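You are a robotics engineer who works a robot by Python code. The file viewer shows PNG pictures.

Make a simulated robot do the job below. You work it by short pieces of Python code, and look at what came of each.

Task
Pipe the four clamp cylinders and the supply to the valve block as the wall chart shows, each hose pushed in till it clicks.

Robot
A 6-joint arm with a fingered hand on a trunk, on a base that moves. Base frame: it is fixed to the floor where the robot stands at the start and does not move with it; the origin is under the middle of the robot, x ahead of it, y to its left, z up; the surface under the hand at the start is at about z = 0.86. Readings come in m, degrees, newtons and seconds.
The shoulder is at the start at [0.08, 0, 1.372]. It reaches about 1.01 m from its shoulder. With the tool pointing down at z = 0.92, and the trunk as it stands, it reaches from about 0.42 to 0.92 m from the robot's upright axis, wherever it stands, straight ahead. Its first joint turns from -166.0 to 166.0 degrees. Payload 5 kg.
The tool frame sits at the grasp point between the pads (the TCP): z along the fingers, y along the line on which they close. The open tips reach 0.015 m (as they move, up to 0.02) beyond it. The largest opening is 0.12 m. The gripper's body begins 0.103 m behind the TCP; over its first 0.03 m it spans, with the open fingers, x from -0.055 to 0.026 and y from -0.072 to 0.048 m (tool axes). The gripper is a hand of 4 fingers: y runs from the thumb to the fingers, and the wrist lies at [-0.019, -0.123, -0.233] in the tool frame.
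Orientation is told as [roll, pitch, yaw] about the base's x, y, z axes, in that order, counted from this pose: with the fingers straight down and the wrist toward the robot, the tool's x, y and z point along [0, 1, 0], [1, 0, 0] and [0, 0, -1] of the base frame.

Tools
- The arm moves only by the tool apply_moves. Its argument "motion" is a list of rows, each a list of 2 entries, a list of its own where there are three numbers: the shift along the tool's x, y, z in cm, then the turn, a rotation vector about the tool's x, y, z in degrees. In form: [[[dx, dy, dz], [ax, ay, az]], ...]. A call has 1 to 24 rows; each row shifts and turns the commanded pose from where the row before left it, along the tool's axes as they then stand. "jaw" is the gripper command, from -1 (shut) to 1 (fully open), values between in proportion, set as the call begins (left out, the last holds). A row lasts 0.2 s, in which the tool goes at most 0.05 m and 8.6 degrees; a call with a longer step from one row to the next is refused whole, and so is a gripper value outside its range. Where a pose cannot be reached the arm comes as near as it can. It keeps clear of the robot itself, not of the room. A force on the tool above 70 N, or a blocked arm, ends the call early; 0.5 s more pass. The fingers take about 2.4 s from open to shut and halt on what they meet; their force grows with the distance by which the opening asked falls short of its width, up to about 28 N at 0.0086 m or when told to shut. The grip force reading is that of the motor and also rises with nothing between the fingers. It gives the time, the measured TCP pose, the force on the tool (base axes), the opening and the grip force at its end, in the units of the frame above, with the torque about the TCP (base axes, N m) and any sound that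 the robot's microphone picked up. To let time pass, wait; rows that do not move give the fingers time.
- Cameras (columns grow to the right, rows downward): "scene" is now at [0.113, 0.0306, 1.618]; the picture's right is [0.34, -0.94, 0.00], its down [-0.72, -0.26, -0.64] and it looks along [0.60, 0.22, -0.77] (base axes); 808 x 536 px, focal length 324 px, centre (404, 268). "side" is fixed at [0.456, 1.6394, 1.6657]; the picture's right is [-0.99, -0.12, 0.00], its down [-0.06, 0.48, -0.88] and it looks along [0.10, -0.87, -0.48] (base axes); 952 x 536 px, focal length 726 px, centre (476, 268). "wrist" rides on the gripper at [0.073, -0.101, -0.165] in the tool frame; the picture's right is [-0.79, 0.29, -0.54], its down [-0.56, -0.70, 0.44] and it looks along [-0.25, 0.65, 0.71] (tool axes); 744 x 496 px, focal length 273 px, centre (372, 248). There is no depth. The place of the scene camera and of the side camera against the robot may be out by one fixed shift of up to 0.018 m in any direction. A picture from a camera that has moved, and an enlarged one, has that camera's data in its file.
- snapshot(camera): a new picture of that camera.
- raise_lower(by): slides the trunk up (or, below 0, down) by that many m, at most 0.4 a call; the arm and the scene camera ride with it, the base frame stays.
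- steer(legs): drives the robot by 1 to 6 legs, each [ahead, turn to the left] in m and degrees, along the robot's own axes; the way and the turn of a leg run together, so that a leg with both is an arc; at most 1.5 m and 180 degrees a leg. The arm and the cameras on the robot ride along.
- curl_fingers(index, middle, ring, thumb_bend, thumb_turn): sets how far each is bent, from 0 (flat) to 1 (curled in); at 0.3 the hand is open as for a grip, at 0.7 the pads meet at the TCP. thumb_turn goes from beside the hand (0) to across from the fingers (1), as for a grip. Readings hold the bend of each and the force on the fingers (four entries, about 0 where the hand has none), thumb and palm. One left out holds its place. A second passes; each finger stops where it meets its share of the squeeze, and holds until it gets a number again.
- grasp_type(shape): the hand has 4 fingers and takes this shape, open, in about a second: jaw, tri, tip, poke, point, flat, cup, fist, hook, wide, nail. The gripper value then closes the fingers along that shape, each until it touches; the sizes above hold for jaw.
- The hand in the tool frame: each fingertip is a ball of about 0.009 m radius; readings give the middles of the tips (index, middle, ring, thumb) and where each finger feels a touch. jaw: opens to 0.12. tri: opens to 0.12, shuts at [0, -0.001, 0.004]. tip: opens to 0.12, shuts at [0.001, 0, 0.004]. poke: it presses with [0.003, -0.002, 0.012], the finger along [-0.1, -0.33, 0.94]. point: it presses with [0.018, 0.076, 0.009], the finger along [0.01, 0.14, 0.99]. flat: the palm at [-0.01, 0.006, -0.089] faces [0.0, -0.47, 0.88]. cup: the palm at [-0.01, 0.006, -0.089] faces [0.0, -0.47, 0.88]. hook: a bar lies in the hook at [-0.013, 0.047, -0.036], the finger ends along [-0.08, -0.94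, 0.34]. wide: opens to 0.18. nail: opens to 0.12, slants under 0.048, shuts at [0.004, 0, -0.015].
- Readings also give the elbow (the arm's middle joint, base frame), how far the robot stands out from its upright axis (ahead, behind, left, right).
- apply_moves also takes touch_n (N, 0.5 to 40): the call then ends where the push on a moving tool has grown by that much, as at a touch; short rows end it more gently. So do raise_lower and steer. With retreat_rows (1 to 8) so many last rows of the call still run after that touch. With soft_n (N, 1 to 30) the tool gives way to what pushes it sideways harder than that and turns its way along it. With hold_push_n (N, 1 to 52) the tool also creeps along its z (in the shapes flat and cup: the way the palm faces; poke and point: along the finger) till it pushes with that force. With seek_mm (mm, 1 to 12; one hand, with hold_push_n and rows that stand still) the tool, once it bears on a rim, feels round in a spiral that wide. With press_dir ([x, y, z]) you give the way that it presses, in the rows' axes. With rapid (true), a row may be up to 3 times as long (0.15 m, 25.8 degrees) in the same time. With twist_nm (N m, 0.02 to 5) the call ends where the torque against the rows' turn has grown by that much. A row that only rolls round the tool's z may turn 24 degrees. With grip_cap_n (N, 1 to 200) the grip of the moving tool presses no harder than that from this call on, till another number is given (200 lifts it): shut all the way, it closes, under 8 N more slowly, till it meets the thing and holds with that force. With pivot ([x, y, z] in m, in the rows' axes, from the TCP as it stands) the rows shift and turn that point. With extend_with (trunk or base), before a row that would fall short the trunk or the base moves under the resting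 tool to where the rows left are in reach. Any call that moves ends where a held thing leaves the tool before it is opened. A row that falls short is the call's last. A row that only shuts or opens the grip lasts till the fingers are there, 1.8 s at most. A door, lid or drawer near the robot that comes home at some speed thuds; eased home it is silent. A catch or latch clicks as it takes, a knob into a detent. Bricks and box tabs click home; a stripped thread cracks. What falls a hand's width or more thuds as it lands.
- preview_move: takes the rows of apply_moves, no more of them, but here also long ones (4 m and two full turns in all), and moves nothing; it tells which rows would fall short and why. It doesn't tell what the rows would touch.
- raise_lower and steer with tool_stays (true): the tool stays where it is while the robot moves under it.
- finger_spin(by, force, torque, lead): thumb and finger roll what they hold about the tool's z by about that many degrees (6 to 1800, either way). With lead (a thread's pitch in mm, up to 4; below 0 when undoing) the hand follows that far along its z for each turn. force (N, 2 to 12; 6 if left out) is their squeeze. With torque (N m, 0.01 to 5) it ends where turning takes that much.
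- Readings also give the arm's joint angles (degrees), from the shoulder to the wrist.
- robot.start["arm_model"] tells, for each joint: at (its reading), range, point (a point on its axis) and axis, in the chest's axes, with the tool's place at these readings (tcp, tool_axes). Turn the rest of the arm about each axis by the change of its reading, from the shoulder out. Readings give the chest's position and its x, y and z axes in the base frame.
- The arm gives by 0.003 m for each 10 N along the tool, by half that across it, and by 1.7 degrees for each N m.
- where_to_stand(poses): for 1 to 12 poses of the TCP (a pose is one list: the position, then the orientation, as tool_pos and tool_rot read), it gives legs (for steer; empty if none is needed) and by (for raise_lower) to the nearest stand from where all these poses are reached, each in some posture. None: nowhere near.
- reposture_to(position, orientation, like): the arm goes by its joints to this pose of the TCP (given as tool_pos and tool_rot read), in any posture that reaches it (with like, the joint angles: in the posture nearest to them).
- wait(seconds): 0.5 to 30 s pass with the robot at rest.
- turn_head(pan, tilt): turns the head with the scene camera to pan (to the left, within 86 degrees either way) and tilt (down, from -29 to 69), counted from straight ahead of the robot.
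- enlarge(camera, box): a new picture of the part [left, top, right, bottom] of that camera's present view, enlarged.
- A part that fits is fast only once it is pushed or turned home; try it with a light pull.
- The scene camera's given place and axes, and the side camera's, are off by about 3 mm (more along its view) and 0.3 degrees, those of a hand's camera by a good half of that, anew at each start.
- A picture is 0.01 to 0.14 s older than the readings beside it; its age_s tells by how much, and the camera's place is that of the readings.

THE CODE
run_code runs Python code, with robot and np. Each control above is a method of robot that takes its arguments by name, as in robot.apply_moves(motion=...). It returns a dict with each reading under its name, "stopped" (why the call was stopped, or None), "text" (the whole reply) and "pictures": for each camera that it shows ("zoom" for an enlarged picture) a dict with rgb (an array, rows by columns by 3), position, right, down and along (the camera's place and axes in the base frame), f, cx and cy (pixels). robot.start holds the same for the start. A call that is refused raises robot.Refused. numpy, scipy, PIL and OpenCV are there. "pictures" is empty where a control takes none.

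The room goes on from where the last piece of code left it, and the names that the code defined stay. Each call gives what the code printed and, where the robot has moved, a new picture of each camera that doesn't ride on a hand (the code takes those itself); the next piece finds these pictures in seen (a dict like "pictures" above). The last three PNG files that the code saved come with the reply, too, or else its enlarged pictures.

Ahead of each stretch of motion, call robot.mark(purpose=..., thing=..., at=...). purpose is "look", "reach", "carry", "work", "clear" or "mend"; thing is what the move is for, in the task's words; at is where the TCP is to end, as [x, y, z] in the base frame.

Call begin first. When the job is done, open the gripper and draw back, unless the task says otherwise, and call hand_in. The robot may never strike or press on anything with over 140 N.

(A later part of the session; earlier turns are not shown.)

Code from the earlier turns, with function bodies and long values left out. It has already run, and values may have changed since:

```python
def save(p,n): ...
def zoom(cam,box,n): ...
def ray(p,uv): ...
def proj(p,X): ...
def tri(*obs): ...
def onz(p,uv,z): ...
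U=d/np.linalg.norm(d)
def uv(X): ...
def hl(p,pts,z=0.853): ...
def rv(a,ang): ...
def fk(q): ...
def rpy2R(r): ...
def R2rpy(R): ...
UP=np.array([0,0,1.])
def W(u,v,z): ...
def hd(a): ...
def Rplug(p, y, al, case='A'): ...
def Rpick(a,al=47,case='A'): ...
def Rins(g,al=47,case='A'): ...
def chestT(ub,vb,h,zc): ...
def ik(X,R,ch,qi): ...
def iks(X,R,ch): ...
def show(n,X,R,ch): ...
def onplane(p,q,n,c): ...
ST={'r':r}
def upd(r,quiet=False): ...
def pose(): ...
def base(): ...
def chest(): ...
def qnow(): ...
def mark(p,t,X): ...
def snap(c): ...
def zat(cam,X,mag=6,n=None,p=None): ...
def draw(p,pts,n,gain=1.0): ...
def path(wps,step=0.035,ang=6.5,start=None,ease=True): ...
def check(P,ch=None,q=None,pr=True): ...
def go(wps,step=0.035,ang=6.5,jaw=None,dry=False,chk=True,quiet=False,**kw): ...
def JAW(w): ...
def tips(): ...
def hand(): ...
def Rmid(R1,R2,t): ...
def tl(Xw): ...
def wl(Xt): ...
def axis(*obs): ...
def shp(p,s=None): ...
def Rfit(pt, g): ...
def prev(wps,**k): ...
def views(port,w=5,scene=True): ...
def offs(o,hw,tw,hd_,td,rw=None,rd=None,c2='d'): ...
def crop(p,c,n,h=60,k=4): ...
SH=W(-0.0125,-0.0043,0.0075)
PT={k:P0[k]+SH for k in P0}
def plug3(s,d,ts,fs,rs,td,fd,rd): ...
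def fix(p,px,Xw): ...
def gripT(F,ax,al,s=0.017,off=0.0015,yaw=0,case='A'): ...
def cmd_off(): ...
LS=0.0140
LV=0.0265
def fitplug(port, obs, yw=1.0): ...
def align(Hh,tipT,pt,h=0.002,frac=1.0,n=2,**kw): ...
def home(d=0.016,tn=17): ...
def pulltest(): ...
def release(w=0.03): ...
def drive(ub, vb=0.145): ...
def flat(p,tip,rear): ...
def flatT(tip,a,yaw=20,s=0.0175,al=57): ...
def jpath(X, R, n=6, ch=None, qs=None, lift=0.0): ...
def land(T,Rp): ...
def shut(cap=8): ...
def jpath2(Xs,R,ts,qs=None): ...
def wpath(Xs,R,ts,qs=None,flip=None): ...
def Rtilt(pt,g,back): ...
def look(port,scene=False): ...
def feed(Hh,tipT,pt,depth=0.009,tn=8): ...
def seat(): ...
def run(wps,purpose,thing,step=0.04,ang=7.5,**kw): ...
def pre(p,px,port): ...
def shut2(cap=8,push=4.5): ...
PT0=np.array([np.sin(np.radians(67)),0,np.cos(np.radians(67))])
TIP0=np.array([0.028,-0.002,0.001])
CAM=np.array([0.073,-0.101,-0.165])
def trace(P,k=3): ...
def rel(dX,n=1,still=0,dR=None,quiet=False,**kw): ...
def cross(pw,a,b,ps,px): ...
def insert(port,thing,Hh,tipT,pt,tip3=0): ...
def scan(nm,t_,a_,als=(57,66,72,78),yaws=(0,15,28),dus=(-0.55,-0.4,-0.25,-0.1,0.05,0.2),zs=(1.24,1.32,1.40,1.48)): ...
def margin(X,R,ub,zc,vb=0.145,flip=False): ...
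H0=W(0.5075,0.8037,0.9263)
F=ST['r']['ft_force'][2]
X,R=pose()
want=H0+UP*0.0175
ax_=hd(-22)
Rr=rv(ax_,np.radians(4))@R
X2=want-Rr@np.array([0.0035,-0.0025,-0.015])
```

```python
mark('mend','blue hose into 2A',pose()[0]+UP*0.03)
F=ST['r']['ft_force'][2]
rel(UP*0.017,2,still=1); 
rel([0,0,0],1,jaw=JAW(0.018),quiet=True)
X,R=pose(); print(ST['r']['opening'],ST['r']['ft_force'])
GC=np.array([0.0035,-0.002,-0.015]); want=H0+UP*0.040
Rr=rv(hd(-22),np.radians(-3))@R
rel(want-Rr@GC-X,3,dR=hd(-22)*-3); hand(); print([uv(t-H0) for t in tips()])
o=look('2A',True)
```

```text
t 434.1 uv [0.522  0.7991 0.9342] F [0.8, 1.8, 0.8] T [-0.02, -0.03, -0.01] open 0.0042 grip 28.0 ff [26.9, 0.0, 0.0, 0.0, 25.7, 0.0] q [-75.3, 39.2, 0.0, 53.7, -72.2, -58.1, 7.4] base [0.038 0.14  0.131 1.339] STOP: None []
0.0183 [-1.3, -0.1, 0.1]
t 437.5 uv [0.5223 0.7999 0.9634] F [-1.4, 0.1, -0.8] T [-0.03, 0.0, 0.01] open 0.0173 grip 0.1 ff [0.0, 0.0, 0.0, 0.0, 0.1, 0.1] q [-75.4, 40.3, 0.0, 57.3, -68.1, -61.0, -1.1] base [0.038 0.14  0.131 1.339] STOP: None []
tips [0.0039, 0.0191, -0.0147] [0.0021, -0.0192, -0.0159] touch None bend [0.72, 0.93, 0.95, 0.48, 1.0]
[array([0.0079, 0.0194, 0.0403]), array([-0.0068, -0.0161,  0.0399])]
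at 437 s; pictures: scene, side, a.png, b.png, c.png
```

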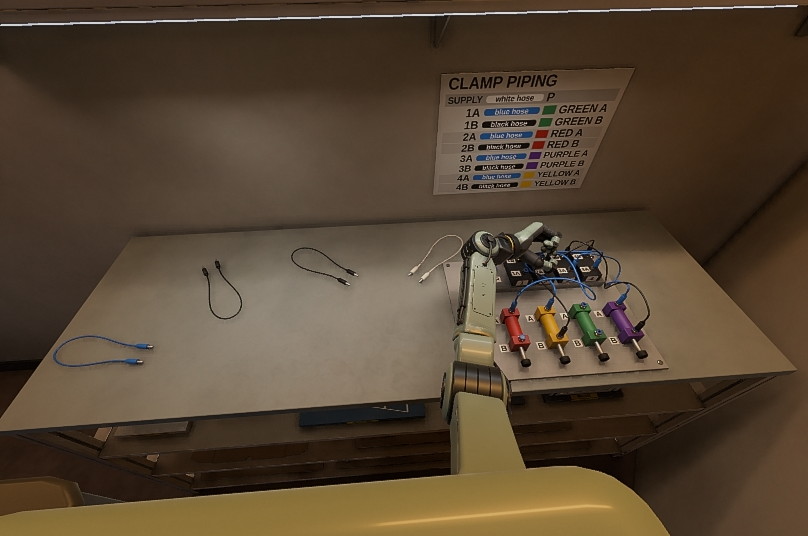

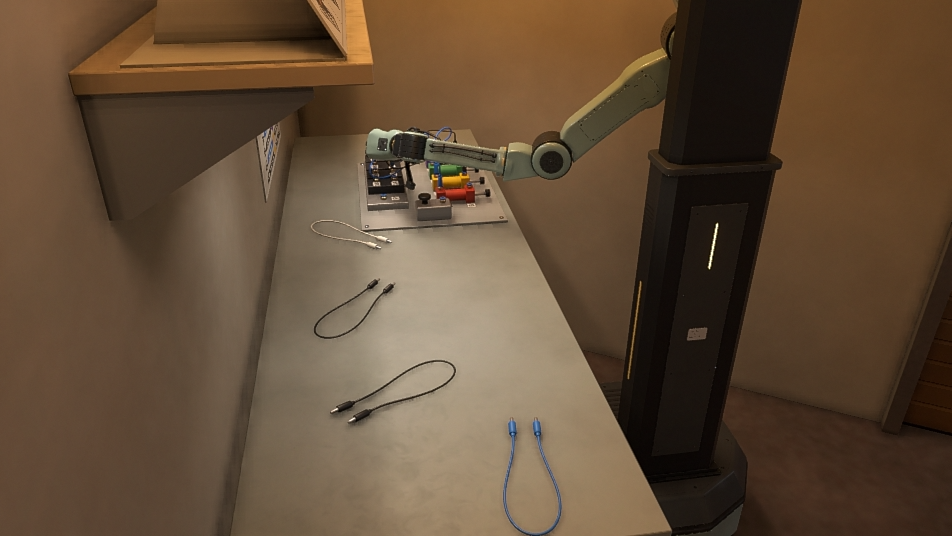

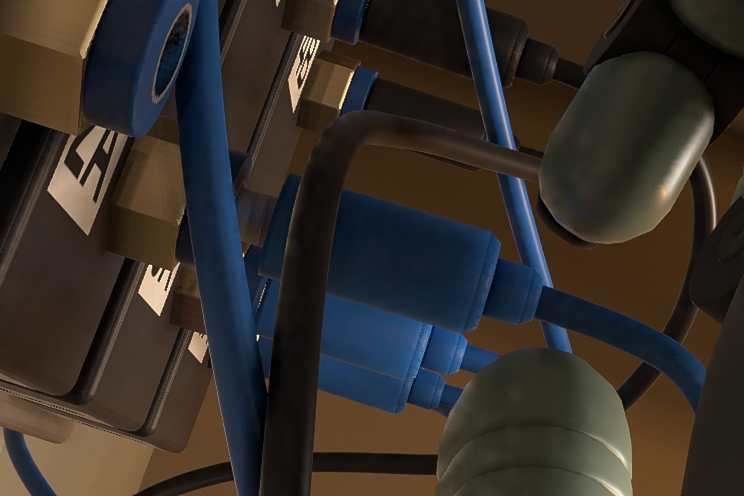

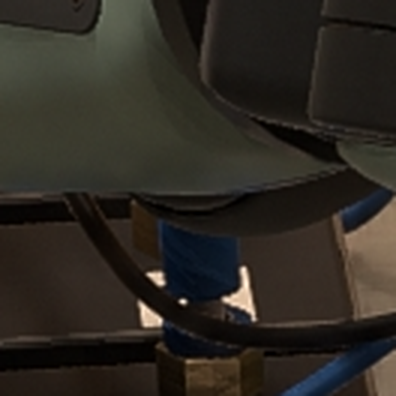

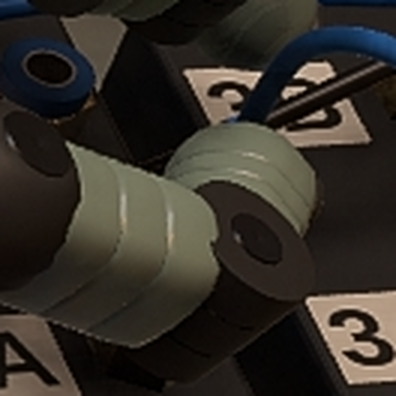

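```python
mark('work','blue hose into 2A',pose()[0]-UP*0.010)
rel(-UP*0.002+W(0.0005,0.0008,0),1,jaw=JAW(0.006),quiet=True)
rel([0,0,0],1,jaw=-1.0); hand(); print([uv(t-H0) for t in tips()])
w1=zat('wrist',H0+UP*0.02,6,'b.png')
r=rel(-UP*0.018,7,touch_n=24); hand(); print([uv(t-H0) for t in tips()])
w_=zat('wrist',H0+UP*0.02,6,'a.png')
```

```text
t 439.0 uv [0.5227 0.8008 0.9634] F [-0.6, -2.1, 2.2] T [0.05, 0.02, 0.02] open 0.0001 grip 14.5 ff [3.3, 0.0, 0.1, 0.0, 4.2, 0.0] q [-75.3, 40.5, 0.0, 56.8, -68.3, -60.7, -0.7] base [0.038 0.14  0.131 1.339] STOP: None []
tips [0.0064, 0.0057, -0.0157] [0.0024, -0.0099, -0.0168] touch [[0.0118, 0.0018, -0.0124], None, None, [0.0105, -0.0049, -0.0089]] bend [0.76, 0.94, 0.96, 0.52, 1.0]
[array([0.0016, 0.0087, 0.0374]), array([-0.0039, -0.0062,  0.0405])]
t 440.9 uv [0.5224 0.8001 0.9568] F [0.3, -4.4, 21.9] T [0.36, -0.09, 0.04] open 0.0001 grip 28.1 ff [38.1, 0.1, 0.0, 0.0, 0.1, 0.0] q [-75.2, 40.7, 0.0, 54.9, -69.4, -59.9, 1.9] base [0.038 0.14  0.131 1.34 ] STOP: None ['heard: snap']
tips [0.0052, 0.0038, -0.0152] [0.0017, -0.0059, -0.0179] touch [[0.0085, -0.0003, -0.0123], None, None, None] bend [0.76, 1.0, 1.0, 0.55, 1.0]
[array([0.0014, 0.0058, 0.0318]), array([-0.0034, -0.003 ,  0.0352])]
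at 441 s; pictures: scene, side, b.png, a.png
```

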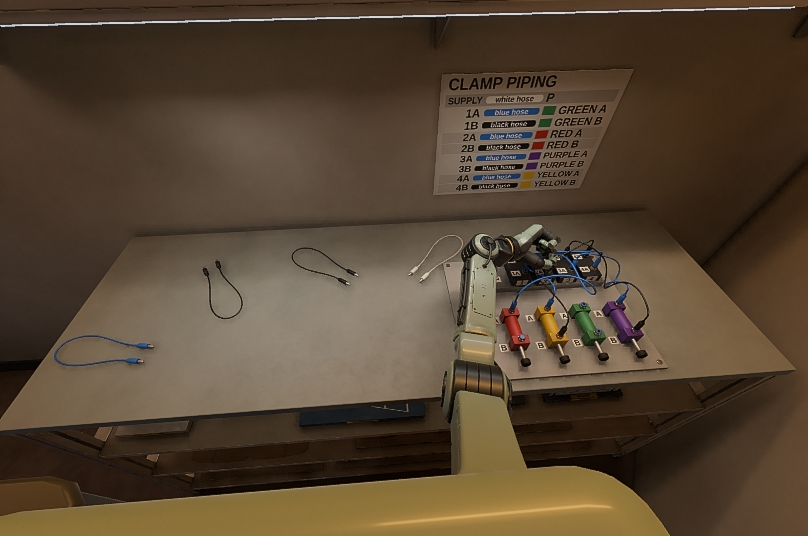

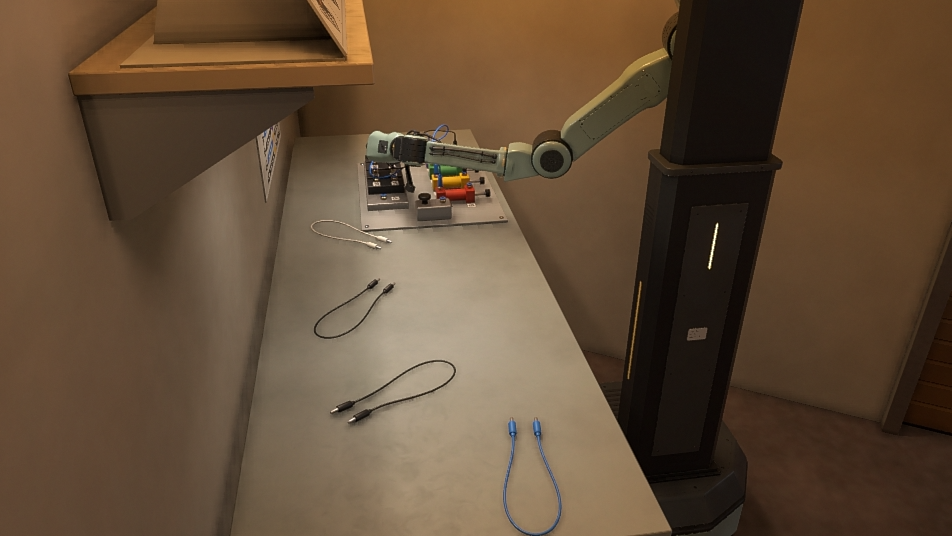

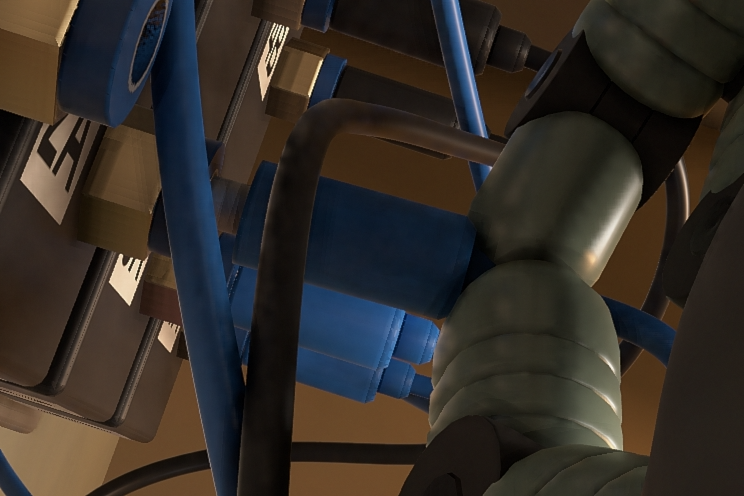

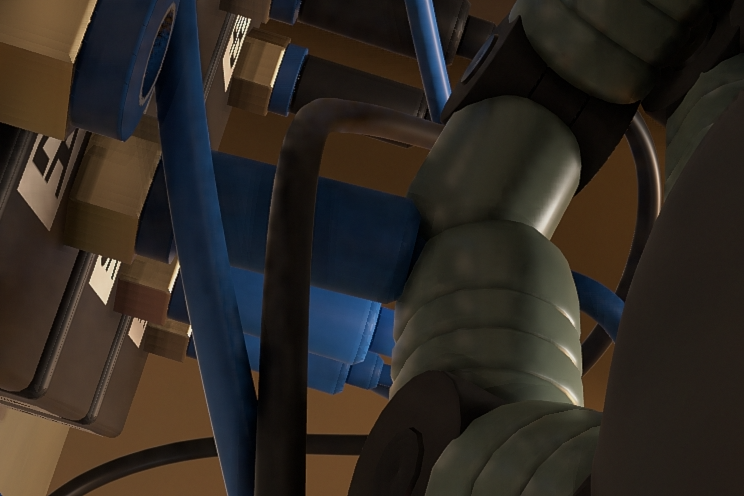

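```python
mark('work','blue hose in 2A: light pull',pose()[0]-UP*0.012)
rel(UP*0.012,1,quiet=True)
rel([0,0,0],1,jaw=JAW(0.019)); X,R=pose()
rel(H0+UP*0.019-R@GC-X,2,quiet=True)
rel([0,0,0],1,jaw=-1.0); hand()
F=ST['r']['ft_force'][2]; z0=pose()[0][2]
r=rel(UP*(F+6)/1760,3,still=1); print('rise',pose()[0][2]-z0)
if r['ft_force'][2]>-3.5: r=rel(UP*0.003,2,still=1)
w_=zat('wrist',H0+UP*0.015,6,'a.png')
```

```text
t 443.3 uv [0.5233 0.7998 0.9582] F [-0.9, 1.1, -0.9] T [-0.01, -0.01, 0.0] open 0.0213 grip 0.0 ff [0.0, 0.0, 0.1, 0.0, 0.0, 0.1] q [-75.3, 40.4, 0.0, 56.3, -68.3, -60.6, 0.0] base [0.038 0.14  0.131 1.339] STOP: None []
t 445.8 uv [0.5227 0.7998 0.9401] F [0.5, 0.9, 0.0] T [-0.03, 0.0, -0.03] open 0.0036 grip 27.8 ff [22.4, 0.1, 0.1, 0.0, 22.1, 0.1] q [-75.4, 40.4, 0.0, 53.3, -70.0, -59.6, 3.4] base [0.038 0.14  0.131 1.339] STOP: None []
tips [0.006, 0.0091, -0.0149] [0.003, -0.0136, -0.0169] touch [[0.0052, 0.003, -0.0141], None, None, [0.0039, -0.0078, -0.0145]] bend [0.75, 0.98, 0.99, 0.48, 1.0]
t 446.8 uv [0.5231 0.8002 0.941 ] F [-1.1, 1.2, -7.5] T [-0.11, 0.05, 0.01] open 0.0026 grip 28.5 ff [24.9, 0.0, 0.0, 0.1, 26.6, 0.1] q [-75.4, 40.3, 0.0, 53.8, -69.7, -59.8, 2.8] base [0.038 0.14  0.131 1.339] STOP: None []
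rise 0.0008999999999999009
at 447 s; pictures: scene, side, a.png
```

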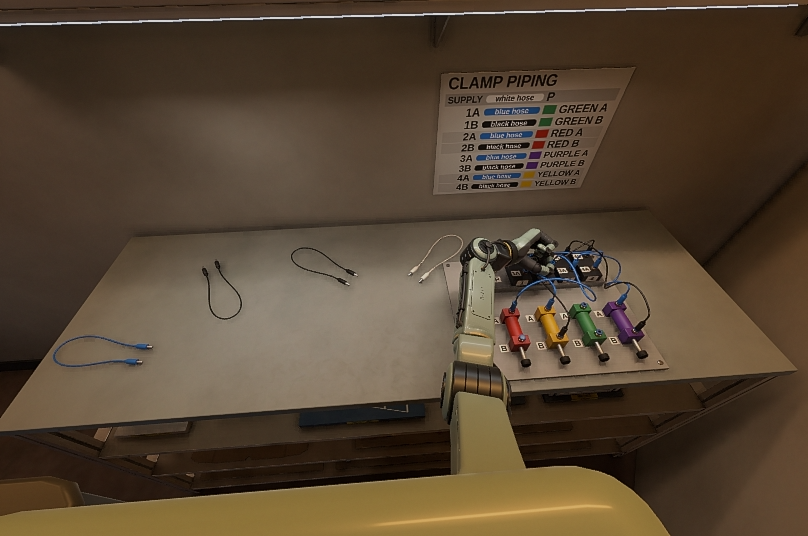

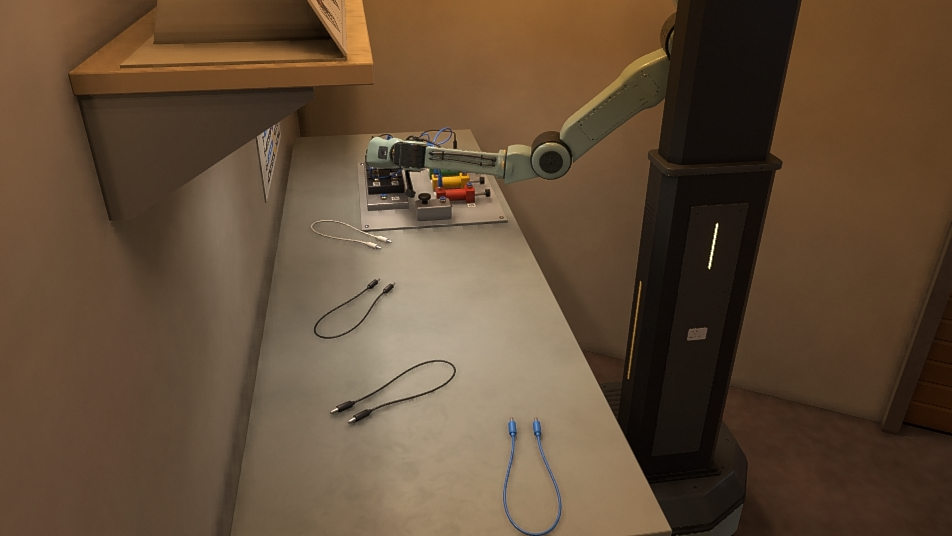

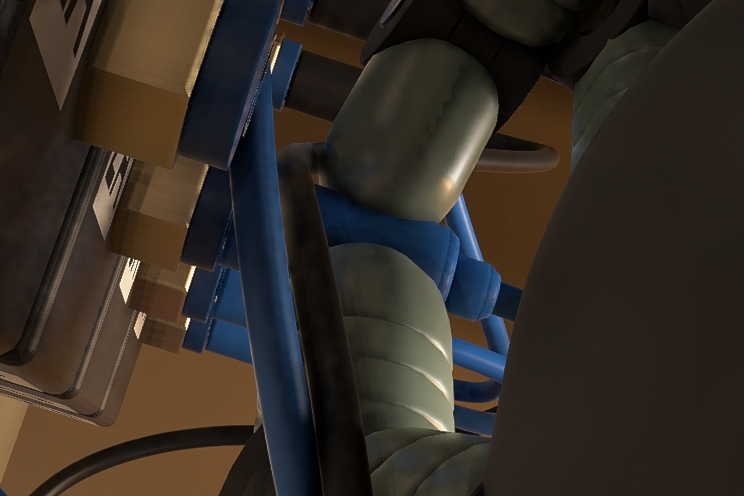

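```python
d_=zat('side',W(-0.47,0.94,0.87)-SH,6,'a.png')
for ub in (0.2,0.28,0.35):
    for g in (100,110):
        Ri=Rfit(PT0,g); Xi=PT['RB']-UP*0.014-Ri@TIP0; show('RB ub%.2f g%d'%(ub,g),Xi,Ri,chestT(ub,0.145,0,1.34))
    Ri=Rfit(PT0,-15); Xi=PT['2B']-UP*0.014-Ri@TIP0; show('2B',Xi,Ri,chestT(ub,0.145,0,1.34)); print('   cam',uv(Xi+Ri@CAM))
```

```text
RB ub0.20 g100 wrist [0.52 0.43 1.04] dist 0.481 [([-50, 2, 113, 73, -97, -142], [0.31, 0.18, 0.93]), ([-50, 2, 113, -107, 97, 38], [0.31, 0.18, 0.93])]
RB ub0.20 g110 wrist [0.55 0.46 1.04] dist 0.513 [([-49, 7, 106, 77, -106, -146], [0.34, 0.21, 0.94]), ([-49, 7, 106, -103, 106, 34], [0.34, 0.21, 0.94])]
2B wrist [0.29 0.79 1.05] dist 0.707 [([-89, 42, 52, -69, -68, 2], [0.28, 0.45, 1.06])]
   cam [0.3169 0.8026 0.9365]
RB ub0.28 g100 wrist [0.52 0.43 1.04] dist 0.446 [([-60, -5, 120, 69, -88, -139], [0.36, 0.15, 0.93]), ([-60, -5, 120, -111, 88, 41], [0.36, 0.15, 0.93])]
RB ub0.28 g110 wrist [0.55 0.46 1.04] dist 0.476 [([-59, 1, 114, 73, -98, -142], [0.38, 0.18, 0.93]), ([-59, 1, 114, -107, 98, 38], [0.38, 0.18, 0.93])]
2B wrist [0.29 0.79 1.05] dist 0.711 [([-97, 43, 50, -70, -74, 6], [0.32, 0.45, 1.07])]
   cam [0.3169 0.8026 0.9365]
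RB ub0.35 g100 wrist [0.52 0.43 1.04] dist 0.426 [([-72, -9, 124, 63, -78, -134], [0.42, 0.12, 0.93]), ([-72, -9, 124, -117, 78, 46], [0.42, 0.12, 0.93])]
RB ub0.35 g110 wrist [0.55 0.46 1.04] dist 0.452 [([-69, -4, 118, 69, -89, -139], [0.43, 0.16, 0.93]), ([-69, -4, 118, -111, 89, 41], [0.43, 0.16, 0.93])]
2B wrist [0.29 0.79 1.05] dist 0.721 [([-103, 46, 44, -71, -79, 10], [0.36, 0.46, 1.08]), ([-103, 46, 44, 109, 79, -170], [0.36, 0.46, 1.08])]
   cam [0.3169 0.8026 0.9365]
at 447 s; pictures: a.png
```

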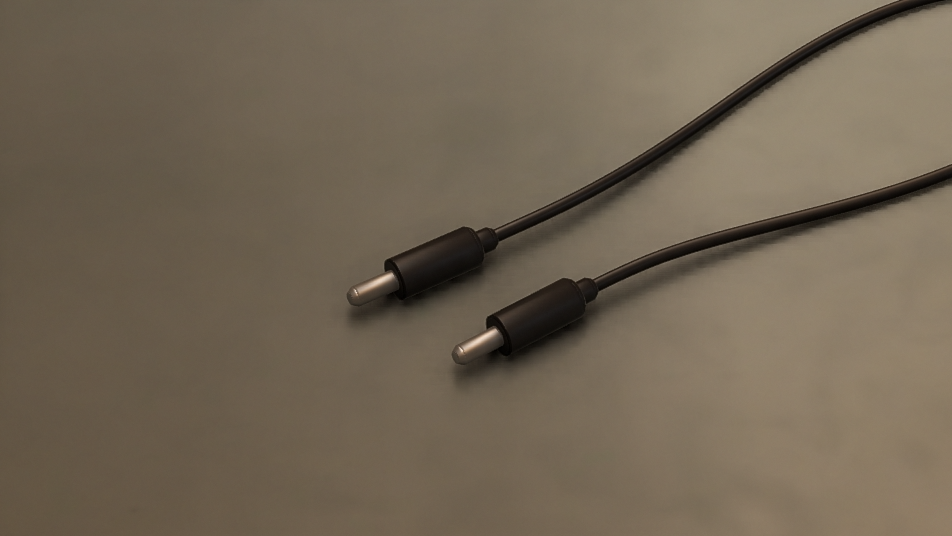

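```python
tp,a=flat(shp(d_),(350,298),(473,246)); flat(shp(d_),(455,356),(574,298)); tp=tp+W(0.003,-0.002,0)
T,Rp=flatT(tp,a,22,0.0135); UB=-0.43
show('k1',T,Rp,chestT(UB,0.14,0,1.34))
X,R=pose(); g=hd(-22)
mark('clear','blue hose in 2A',X-g*0.07+UP*0.07)
release(0.024)
X,R=pose()
Hv=T+U*(base()[0]-UB); Hv[2]=0.98
wps=[(X-g*0.018+UP*0.018,R),(X-g*0.055+UP*0.06,R)]+wpath([W(0.38,0.86,1.07),W(0.20,0.91,1.06),Hv],Rp,[0.2,0.65])
P=go(wps,dry=True); trace(P,4)
run(wps,'clear','blue hose in 2A',step=0.04,ang=7.5)
z=zat('scene',W(0.5,0.74,0.95)-SH,3.5,'b.png')
mark('reach','black hose',T+UP*0.03)
drive(UB)
run([(T+UP*0.03,Rp)],'reach','black hose',step=0.04,jaw=JAW(0.028))
w_=zat('wrist',tp-hd(a)*0.015,4,'a.png')
print(proj(w_,tp),proj(w_,tp-hd(a)*(LS+LV)))
```

```text
tip [-0.4737  0.9758  0.8665] len 0.0387 dir 116.5
tip [-0.5034  0.9468  0.8665] len 0.0387 dir 120.0
k1 wrist [-0.44  0.77  1.04] dist 0.700 [([-98, 40, 55, -13, -48, 65], [-0.39, 0.43, 1.05])]
opened 0.0248 [-0.3, 0.1, 1.0] 448.0
to [-98.  42.  71. -11. -67.  61.]
rows 24 maxerr 0.0000 maxstep [2. 2. 5. 4. 3. 5.] qmin [-98.  34.  52. -70. -70.  -2.] qmax [-75.  43.  92. -11. -60.  61.] end [-98.  42.  71. -11. -67.  61.] elbow min z 1.02 end elbow [0.08 0.44 1.06]
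[0.521 0.801 0.939] wrist [0.28  0.758 1.037] cam [0.316 0.775 0.927] plug [ 0.04  0.06 -1.  ]
[0.458 0.827 1.012] wrist [0.22  0.772 1.113] cam [0.253 0.799 1.004] plug [ 0.01  0.14 -0.99]
[0.403 0.852 1.065] wrist [0.187 0.734 1.162] cam [0.201 0.805 1.07 ] plug [-0.16  0.51 -0.84]
[0.325 0.876 1.069] wrist [0.155 0.711 1.185] cam [0.137 0.804 1.117] plug [-0.43  0.69 -0.58]
[0.225 0.903 1.062] wrist [0.12  0.699 1.193] cam [0.073 0.8   1.158] plug [-0.65  0.73 -0.22]
[0.109 0.932 1.032] wrist [0.074 0.729 1.198] cam [0.011 0.826 1.18 ] plug [-0.73  0.68  0.02]
[0.007 0.953 0.98 ] wrist [0.033 0.766 1.165] cam [-0.038  0.859  1.158] plug [-0.74  0.65  0.17]
[0.007 0.953 0.98 ] wrist [0.033 0.766 1.165] cam [-0.038  0.859  1.158] plug [-0.74  0.65  0.17]
rows 22 maxerr 0.0000 maxstep [2. 2. 6. 5. 3. 5.] qmin [-98.  34.  52. -70. -70.  -3.] qmax [-75.  43.  92. -11. -60.  61.] end [-98.  42.  71. -11. -67.  61.] elbow min z 1.02 end elbow [0.08 0.44 1.06]
t 453.4 uv [0.006  0.9527 0.978 ] F [-0.4, 0.2, 0.7] T [0.03, 0.01, -0.01] open 0.0248 grip 0.0 ff [0.0, 0.1, 0.1, 0.0, 0.1, 0.0] q [-98.1, 42.2, 0.0, 71.3, -10.9, -67.2, 60.6] base [0.038 0.14  0.131 1.339] STOP: None []
t 456.5 uv [-0.4627  0.9533  0.9771] F [0.4, -0.5, -0.2] T [0.04, 0.01, 0.01] open 0.0248 grip 0.1 ff [0.0, 0.0, 0.0, 0.0, 0.0, 0.0] q [-98.1, 42.2, 0.0, 71.3, -11.0, -67.2, 60.6] base [-0.432  0.148 -0.069  1.339] STOP: None []
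rows 5 maxerr 0.0000 maxstep [0. 1. 3. 1. 4. 1.] qmin [-98.  39.  62. -12. -67.  61.] qmax [-98.  42.  71. -11. -54.  64.] end [-98.  39.  62. -12. -54.  64.] elbow min z 1.05 end elbow [-0.39  0.43  1.05]
t 458.0 uv [-0.4607  0.9549  0.8873] F [-0.5, -0.1, 0.9] T [0.01, -0.01, -0.04] open 0.0283 grip 0.0 ff [0.0, 0.0, 0.1, 0.0, 0.0, 0.0] q [-97.9, 39.2, 0.0, 61.4, -12.3, -54.0, 63.3] base [-0.432  0.148 -0.069  1.34 ] STOP: None []
[317.0582 204.6704] [473.3973 323.2027]
at 458 s; pictures: scene, side, b.png, a.png
```

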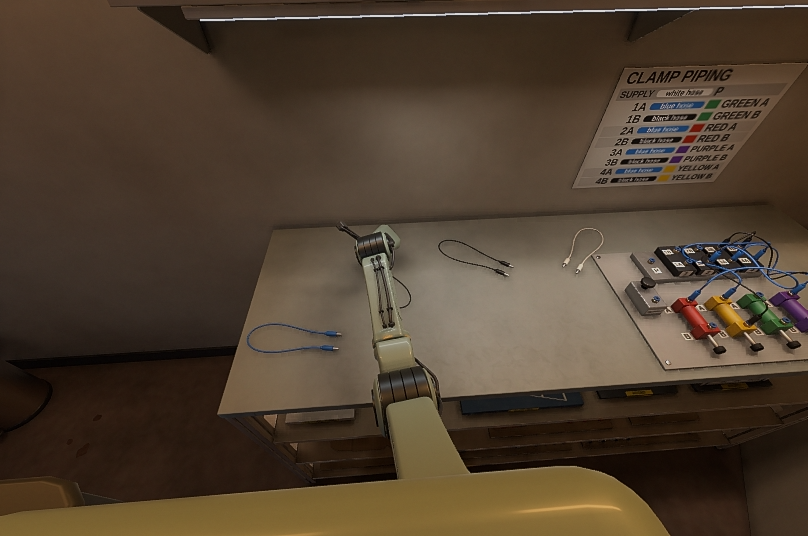

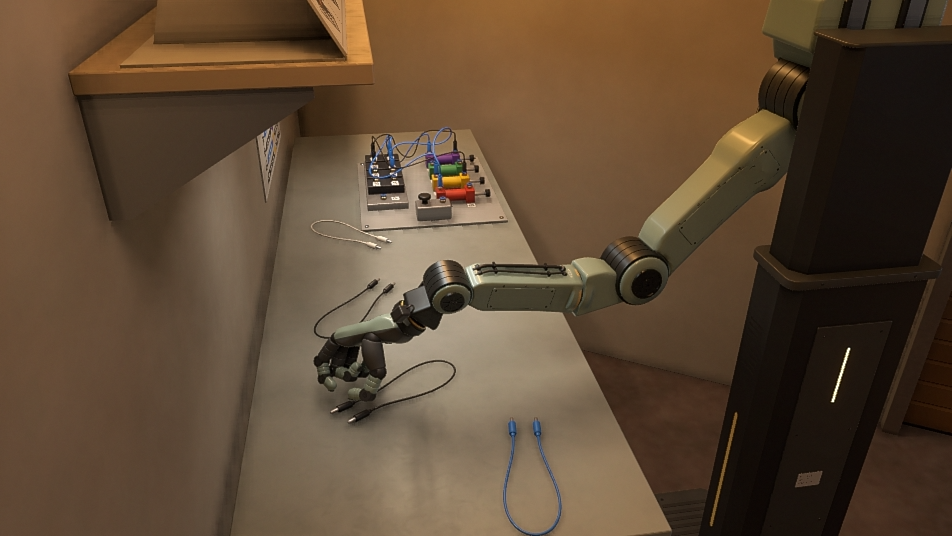

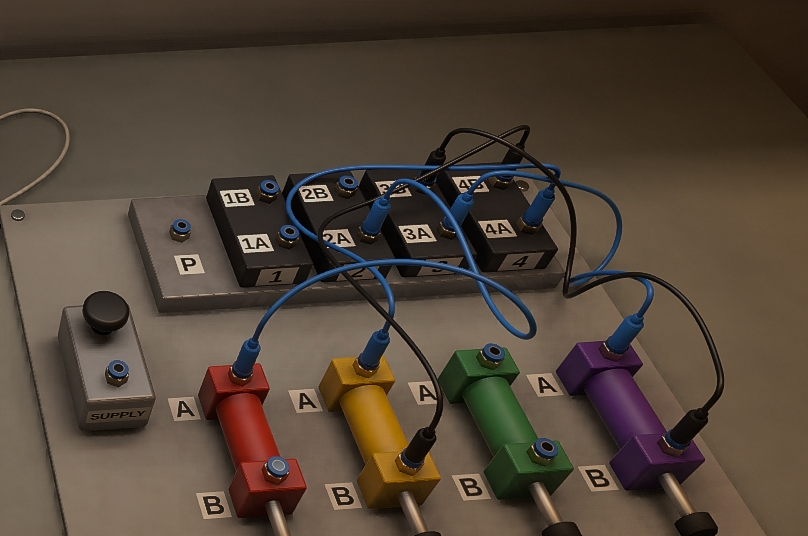

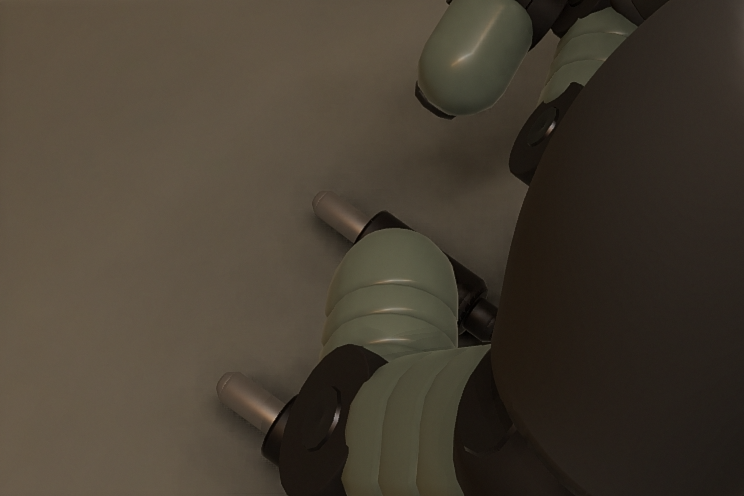

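```python
tp,a=flat(w_,(318,198),(470,307)); flat(w_,(222,380),(280,425))
T,Rp=flatT(tp,a,21,0.0135)
mark('reach','black hose',T)
bk=-hd(a)*0.024
go([(T+bk*0.9+UP*0.012,Rp),(T+bk+UP*0.0025,Rp),(T+bk*0.6+UP*0.0015,Rp),(T+UP*0.0015,Rp)],step=0.008,chk=False); hand()
w_=zat('wrist',tp-hd(a)*0.015,4,'a.png'); print(proj(w_,tp),proj(w_,tp-hd(a)*(LS+LV)))
```

```text
tip [-0.47    0.9752  0.8665] len 0.0389 dir 117.9
tip [-0.4999  0.9464  0.8665] len 0.0139 dir 120.0
t 460.3 uv [-0.4598  0.9531  0.8577] F [0.3, -0.4, -0.4] T [0.01, 0.02, -0.02] open 0.0283 grip 0.0 ff [0.0, 0.0, 0.0, 0.0, 0.0, 0.1] q [-97.7, 38.9, 0.0, 56.9, -12.9, -49.4, 64.4] base [-0.432  0.148 -0.069  1.34 ] STOP: None []
tips [0.0038, 0.0237, -0.0147] [0.0029, -0.0246, -0.016] touch None bend [0.71, 0.93, 0.95, 0.48, 1.0]
[310.6129 206.5198] [485.7767 326.3864]
at 460 s; pictures: scene, side, a.png
```

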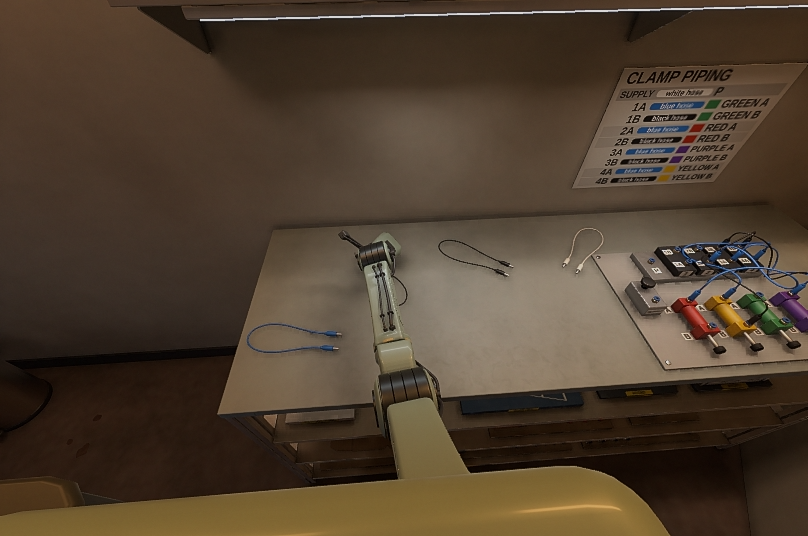

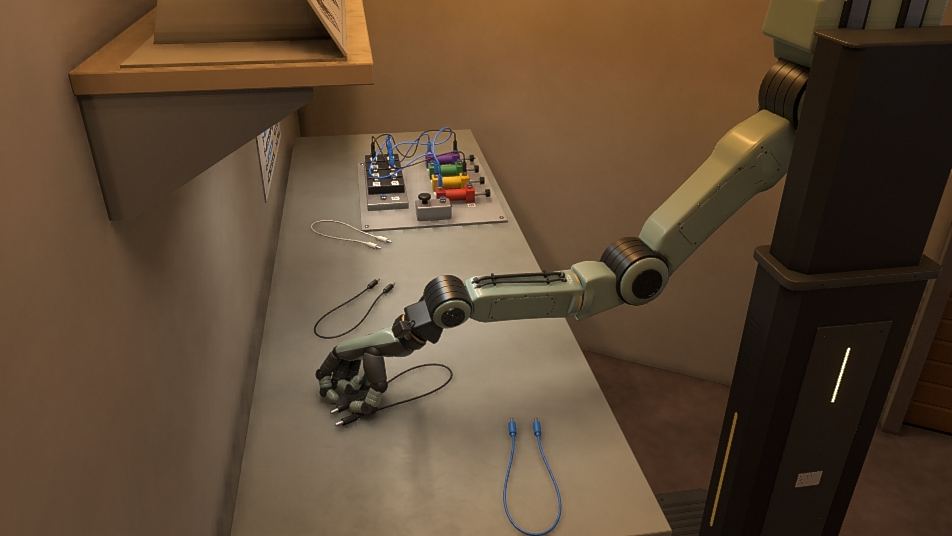

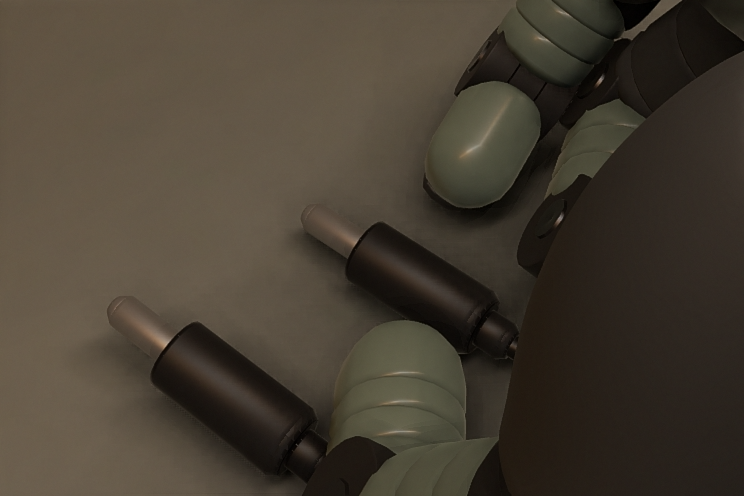

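```python
dn=(pose()[1].T@-UP).round(4).tolist()
rel([0,0,0],1,still=1,hold_push_n=3,press_dir=dn,quiet=True)
shut2()
w_=zat('wrist',pose()[0]+pose()[1]@np.array([0.01,0,-0.005]),5,'a.png')
assert 0.004<ST['r']['opening']<0.012
Ri=Rfit(PT0,108); UB=0.28; du=base()[0]-UB; X,R=pose()
Xs=[W(-0.465,0.93,1.0),W(-0.49,0.87,1.12),W(-0.53,0.80,1.22),W(-0.58,0.755,1.28),W(0.09+du,0.74,1.295)]
wps=[(X+UP*0.03,R)]+wpath(Xs,Ri,[0.1,0.35,0.65,0.9])
P=go(wps,step=0.035,ang=7,dry=True); trace(P,4)
```

```text
tips [0.0049, 0.0106, -0.015] [0.0041, -0.0166, -0.0174] touch [[0.007, 0.0035, -0.011], None, [-0.0439, 0.026, -0.0339], [0.0007, -0.0122, -0.0117]] bend [0.75, 0.96, 0.98, 0.48, 1.0]
t 465.0 uv [-0.459   0.953   0.8549] F [-0.5, 0.2, 3.9] T [-0.05, 0.07, 0.0] open 0.0065 grip 8.4 ff [6.4, 0.1, 0.7, 0.0, 7.6, 0.0] q [-97.7, 39.0, 0.0, 56.2, -13.1, -48.9, 64.6] base [-0.432  0.148 -0.069  1.339] STOP: None []
tips [0.0043, 0.0097, -0.0155] [0.0032, -0.015, -0.017] touch [[0.0048, 0.0034, -0.0127], None, [-0.0427, 0.0237, -0.0337], [0.0007, -0.0083, -0.0134]] bend [0.75, 0.98, 1.0, 0.48, 1.0]
[array([-0.449 ,  0.9571,  0.8703]), array([-0.4639,  0.9374,  0.8709])]
to [-102.   46.  118.   43.  -97.  -86.]
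rows 28 maxerr 0.0000 maxstep [1. 2. 8. 3. 3. 8.] qmin [-102.   31.   56.  -13.  -97.  -86.] qmax [-97.  46. 121.  43. -49.  64.] end [-102.   46.  118.   43.  -97.  -86.] elbow min z 1.01 end elbow [-0.42  0.46  1.09]
[-0.459  0.953  0.855] wrist [-0.432  0.766  1.04 ] cam [-0.504  0.858  1.033] plug [-0.74  0.65  0.17]
[-0.462  0.941  0.96 ] wrist [-0.425  0.729  1.112] cam [-0.505  0.814  1.117] plug [-0.81  0.54  0.23]
[-0.477  0.899  1.071] wrist [-0.413  0.673  1.193] cam [-0.513  0.733  1.189] plug [-0.96  0.26  0.1 ]
[-0.499  0.852  1.149] wrist [-0.406  0.63   1.259] cam [-0.515  0.662  1.229] plug [-0.98 -0.02 -0.21]
[-0.521  0.813  1.203] wrist [-0.405  0.6    1.309] cam [-0.503  0.611  1.247] plug [-0.82 -0.2  -0.53]
[-0.546  0.781  1.246] wrist [-0.406  0.582  1.347] cam [-0.483  0.585  1.259] plug [-0.55 -0.24 -0.8 ]
[-0.578  0.756  1.279] wrist [-0.417  0.573  1.381] cam [-0.466  0.583  1.275] plug [-0.22 -0.14 -0.96]
[-0.622  0.74   1.295] wrist [-0.441  0.581  1.404] cam [-0.47   0.6    1.292] plug [-0. -0. -1.]
[-0.622  0.74   1.295] wrist [-0.441  0.581  1.404] cam [-0.47   0.6    1.292] plug [-0. -0. -1.]
at 465 s; pictures: scene, side, a.png
```

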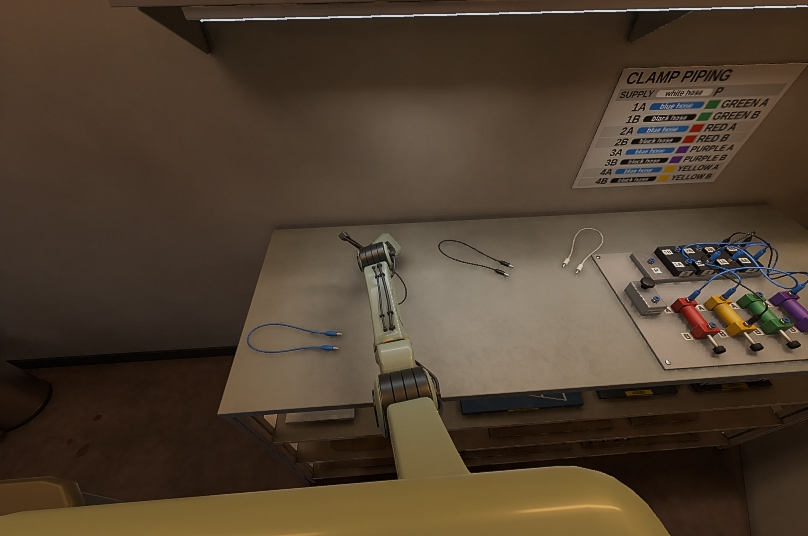

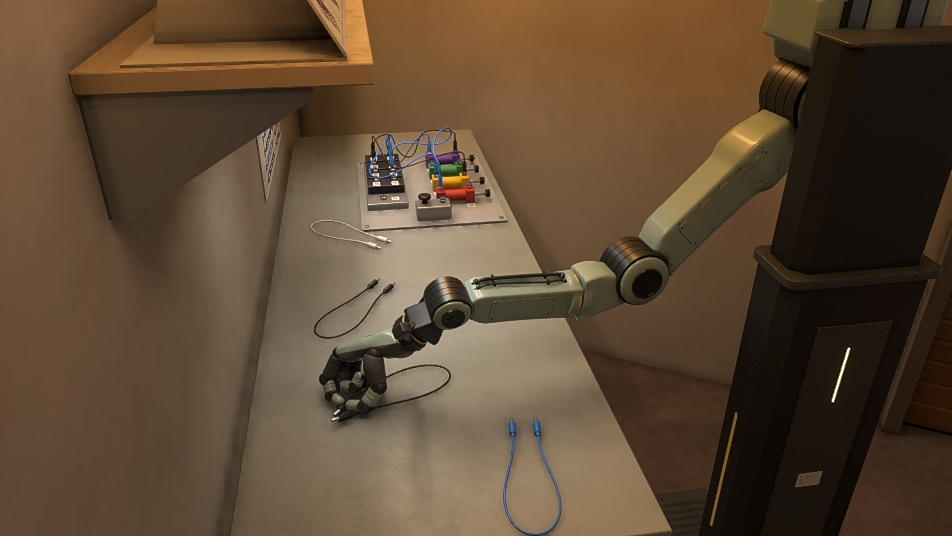

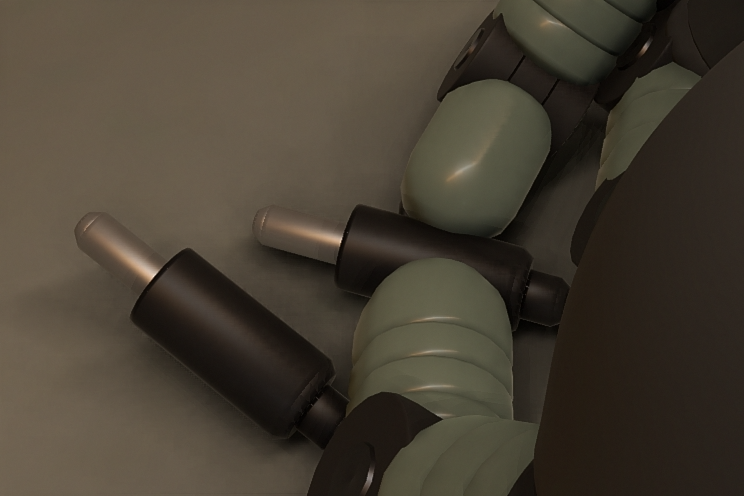

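```python
mark('carry','black hose to RED B',wps[-1][0])
rel(UP*0.008,1,grip_cap_n=200,jaw=-1.0,quiet=True)
run(wps,'carry','black hose to RED B',step=0.035,ang=7); hand()
mark('carry','black hose to RED B',W(0.09,0.74,1.295))
drive(UB); hand()
E=pose()[0]+W(0,0.03,-0.38)
s_=zat('scene',E-SH,4,'a.png'); d_=zat('side',E-SH,5,'b.png')
w_=zat('wrist',pose()[0]+pose()[1]@np.array([0.01,0,-0.005]),5,'c.png')
```

```text
rows 27 maxerr 0.0000 maxstep [1. 2. 8. 3. 3. 8.] qmin [-102.   31.   57.  -13.  -97.  -87.] qmax [-97.  46. 121.  43. -50.  65.] end [-102.   46.  119.   43.  -97.  -87.] elbow min z 1.01 end elbow [-0.42  0.46  1.09]
t 472.3 uv [-0.6204  0.7411  1.2969] F [1.0, 0.4, -0.7] T [0.01, 0.06, 0.01] open 0.0028 grip 12.7 ff [12.4, 0.0, 0.0, 0.0, 13.1, 0.0] q [-101.4, 46.3, 0.0, 118.6, 43.7, -97.1, -86.3] base [-0.432  0.148 -0.069  1.34 ] STOP: None []
tips [0.0047, 0.0099, -0.0142] [0.0031, -0.0137, -0.0163] touch [[0.0024, 0.0039, -0.009], None, None, [0.0023, -0.0067, -0.0097]] bend [0.75, 1.0, 1.0, 0.48, 1.0]
t 476.8 uv [0.0891 0.7405 1.2956] F [-0.2, 0.4, 0.5] T [-0.02, 0.02, -0.05] open 0.0028 grip 12.1 ff [12.4, 0.0, 0.1, 0.0, 13.0, 0.1] q [-101.5, 46.5, 0.0, 118.5, 43.5, -97.5, -86.5] base [ 0.277  0.141 -0.669  1.339] STOP: None []
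tips [0.0047, 0.0099, -0.0142] [0.0031, -0.0137, -0.0163] touch [[0.0033, 0.0043, -0.0086], None, None, [0.0022, -0.0073, -0.0094]] bend [0.75, 1.0, 1.0, 0.48, 1.0]
at 478 s; pictures: scene, side, a.png, b.png, c.png
```

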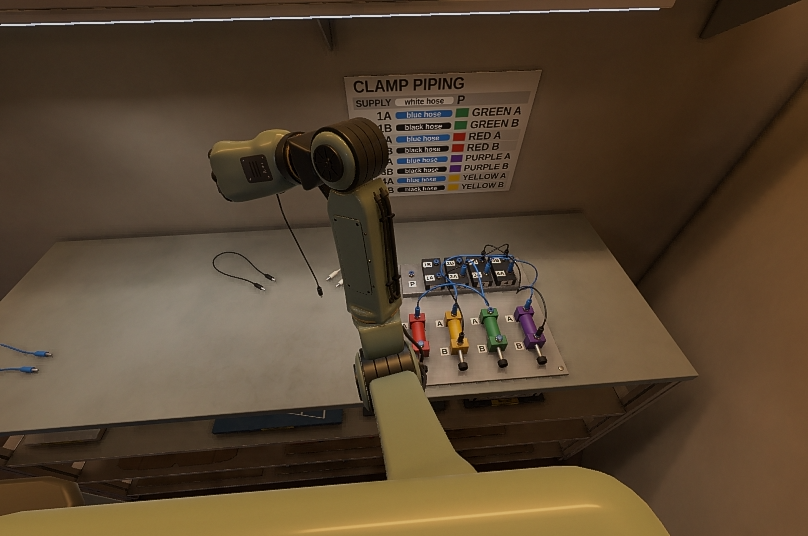

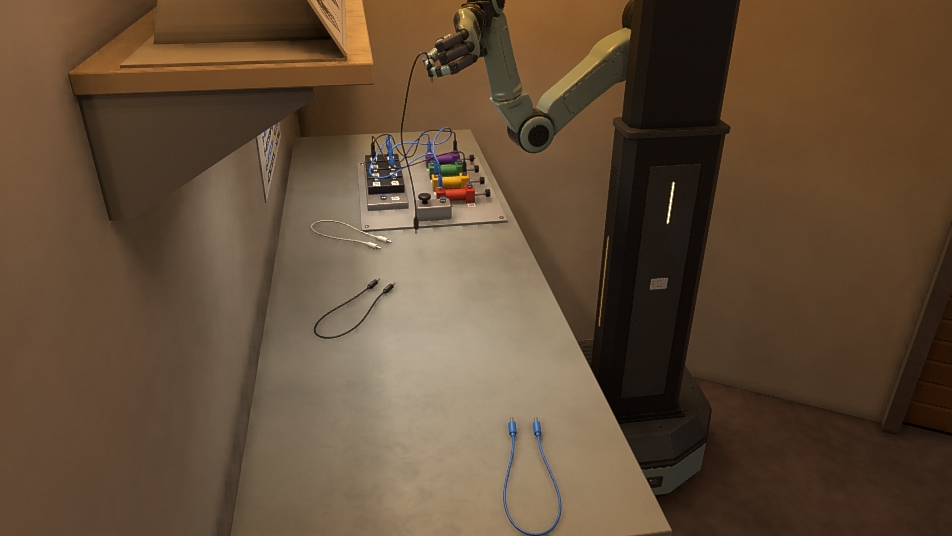

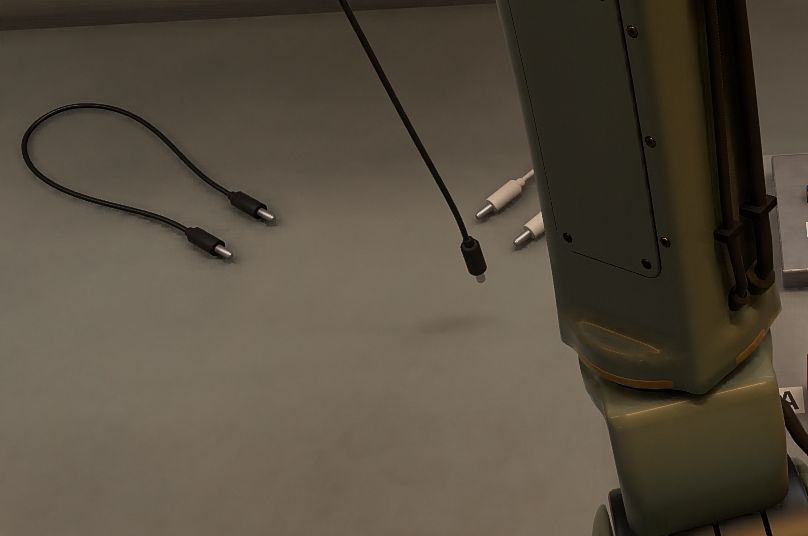

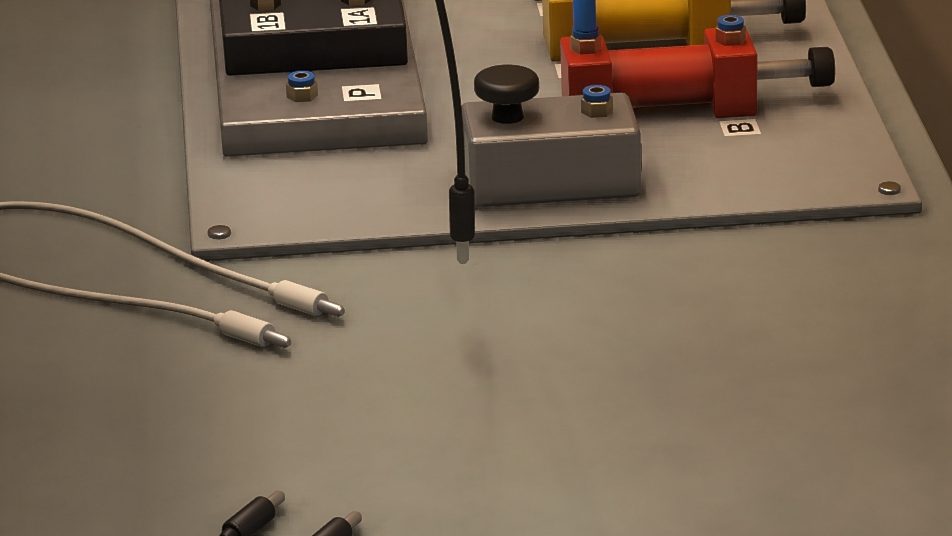

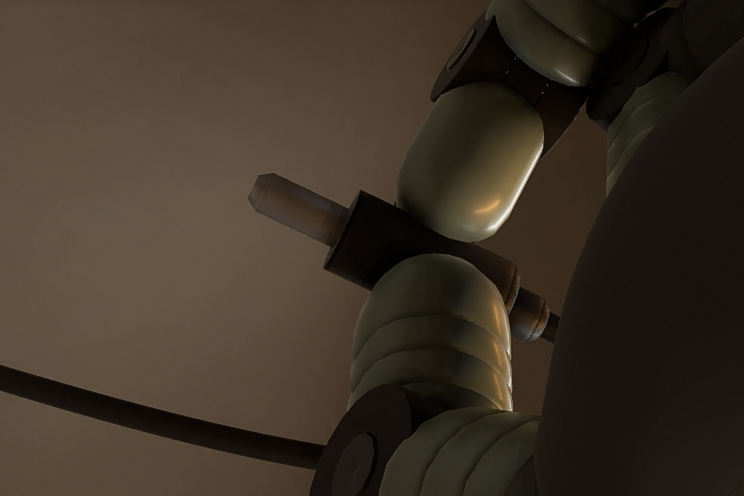

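```python
E,e=tri((shp(s_),(481,280)),(shp(d_),(463,262))); print(uv(E),e,uv(E-pose()[0]))
X,R=pose(); d2=zat('side',X-SH,6); d2=crop(d2,X-SH,'a.png',100,3)
print(proj(shp(d2),X+R@TIP0))
```

```text
[0.1356 0.7732 0.8962] [0.0, 0.0] [ 0.0465  0.0327 -0.3994]
[380.1439 507.774 ]
at 480 s; pictures: a.png
```

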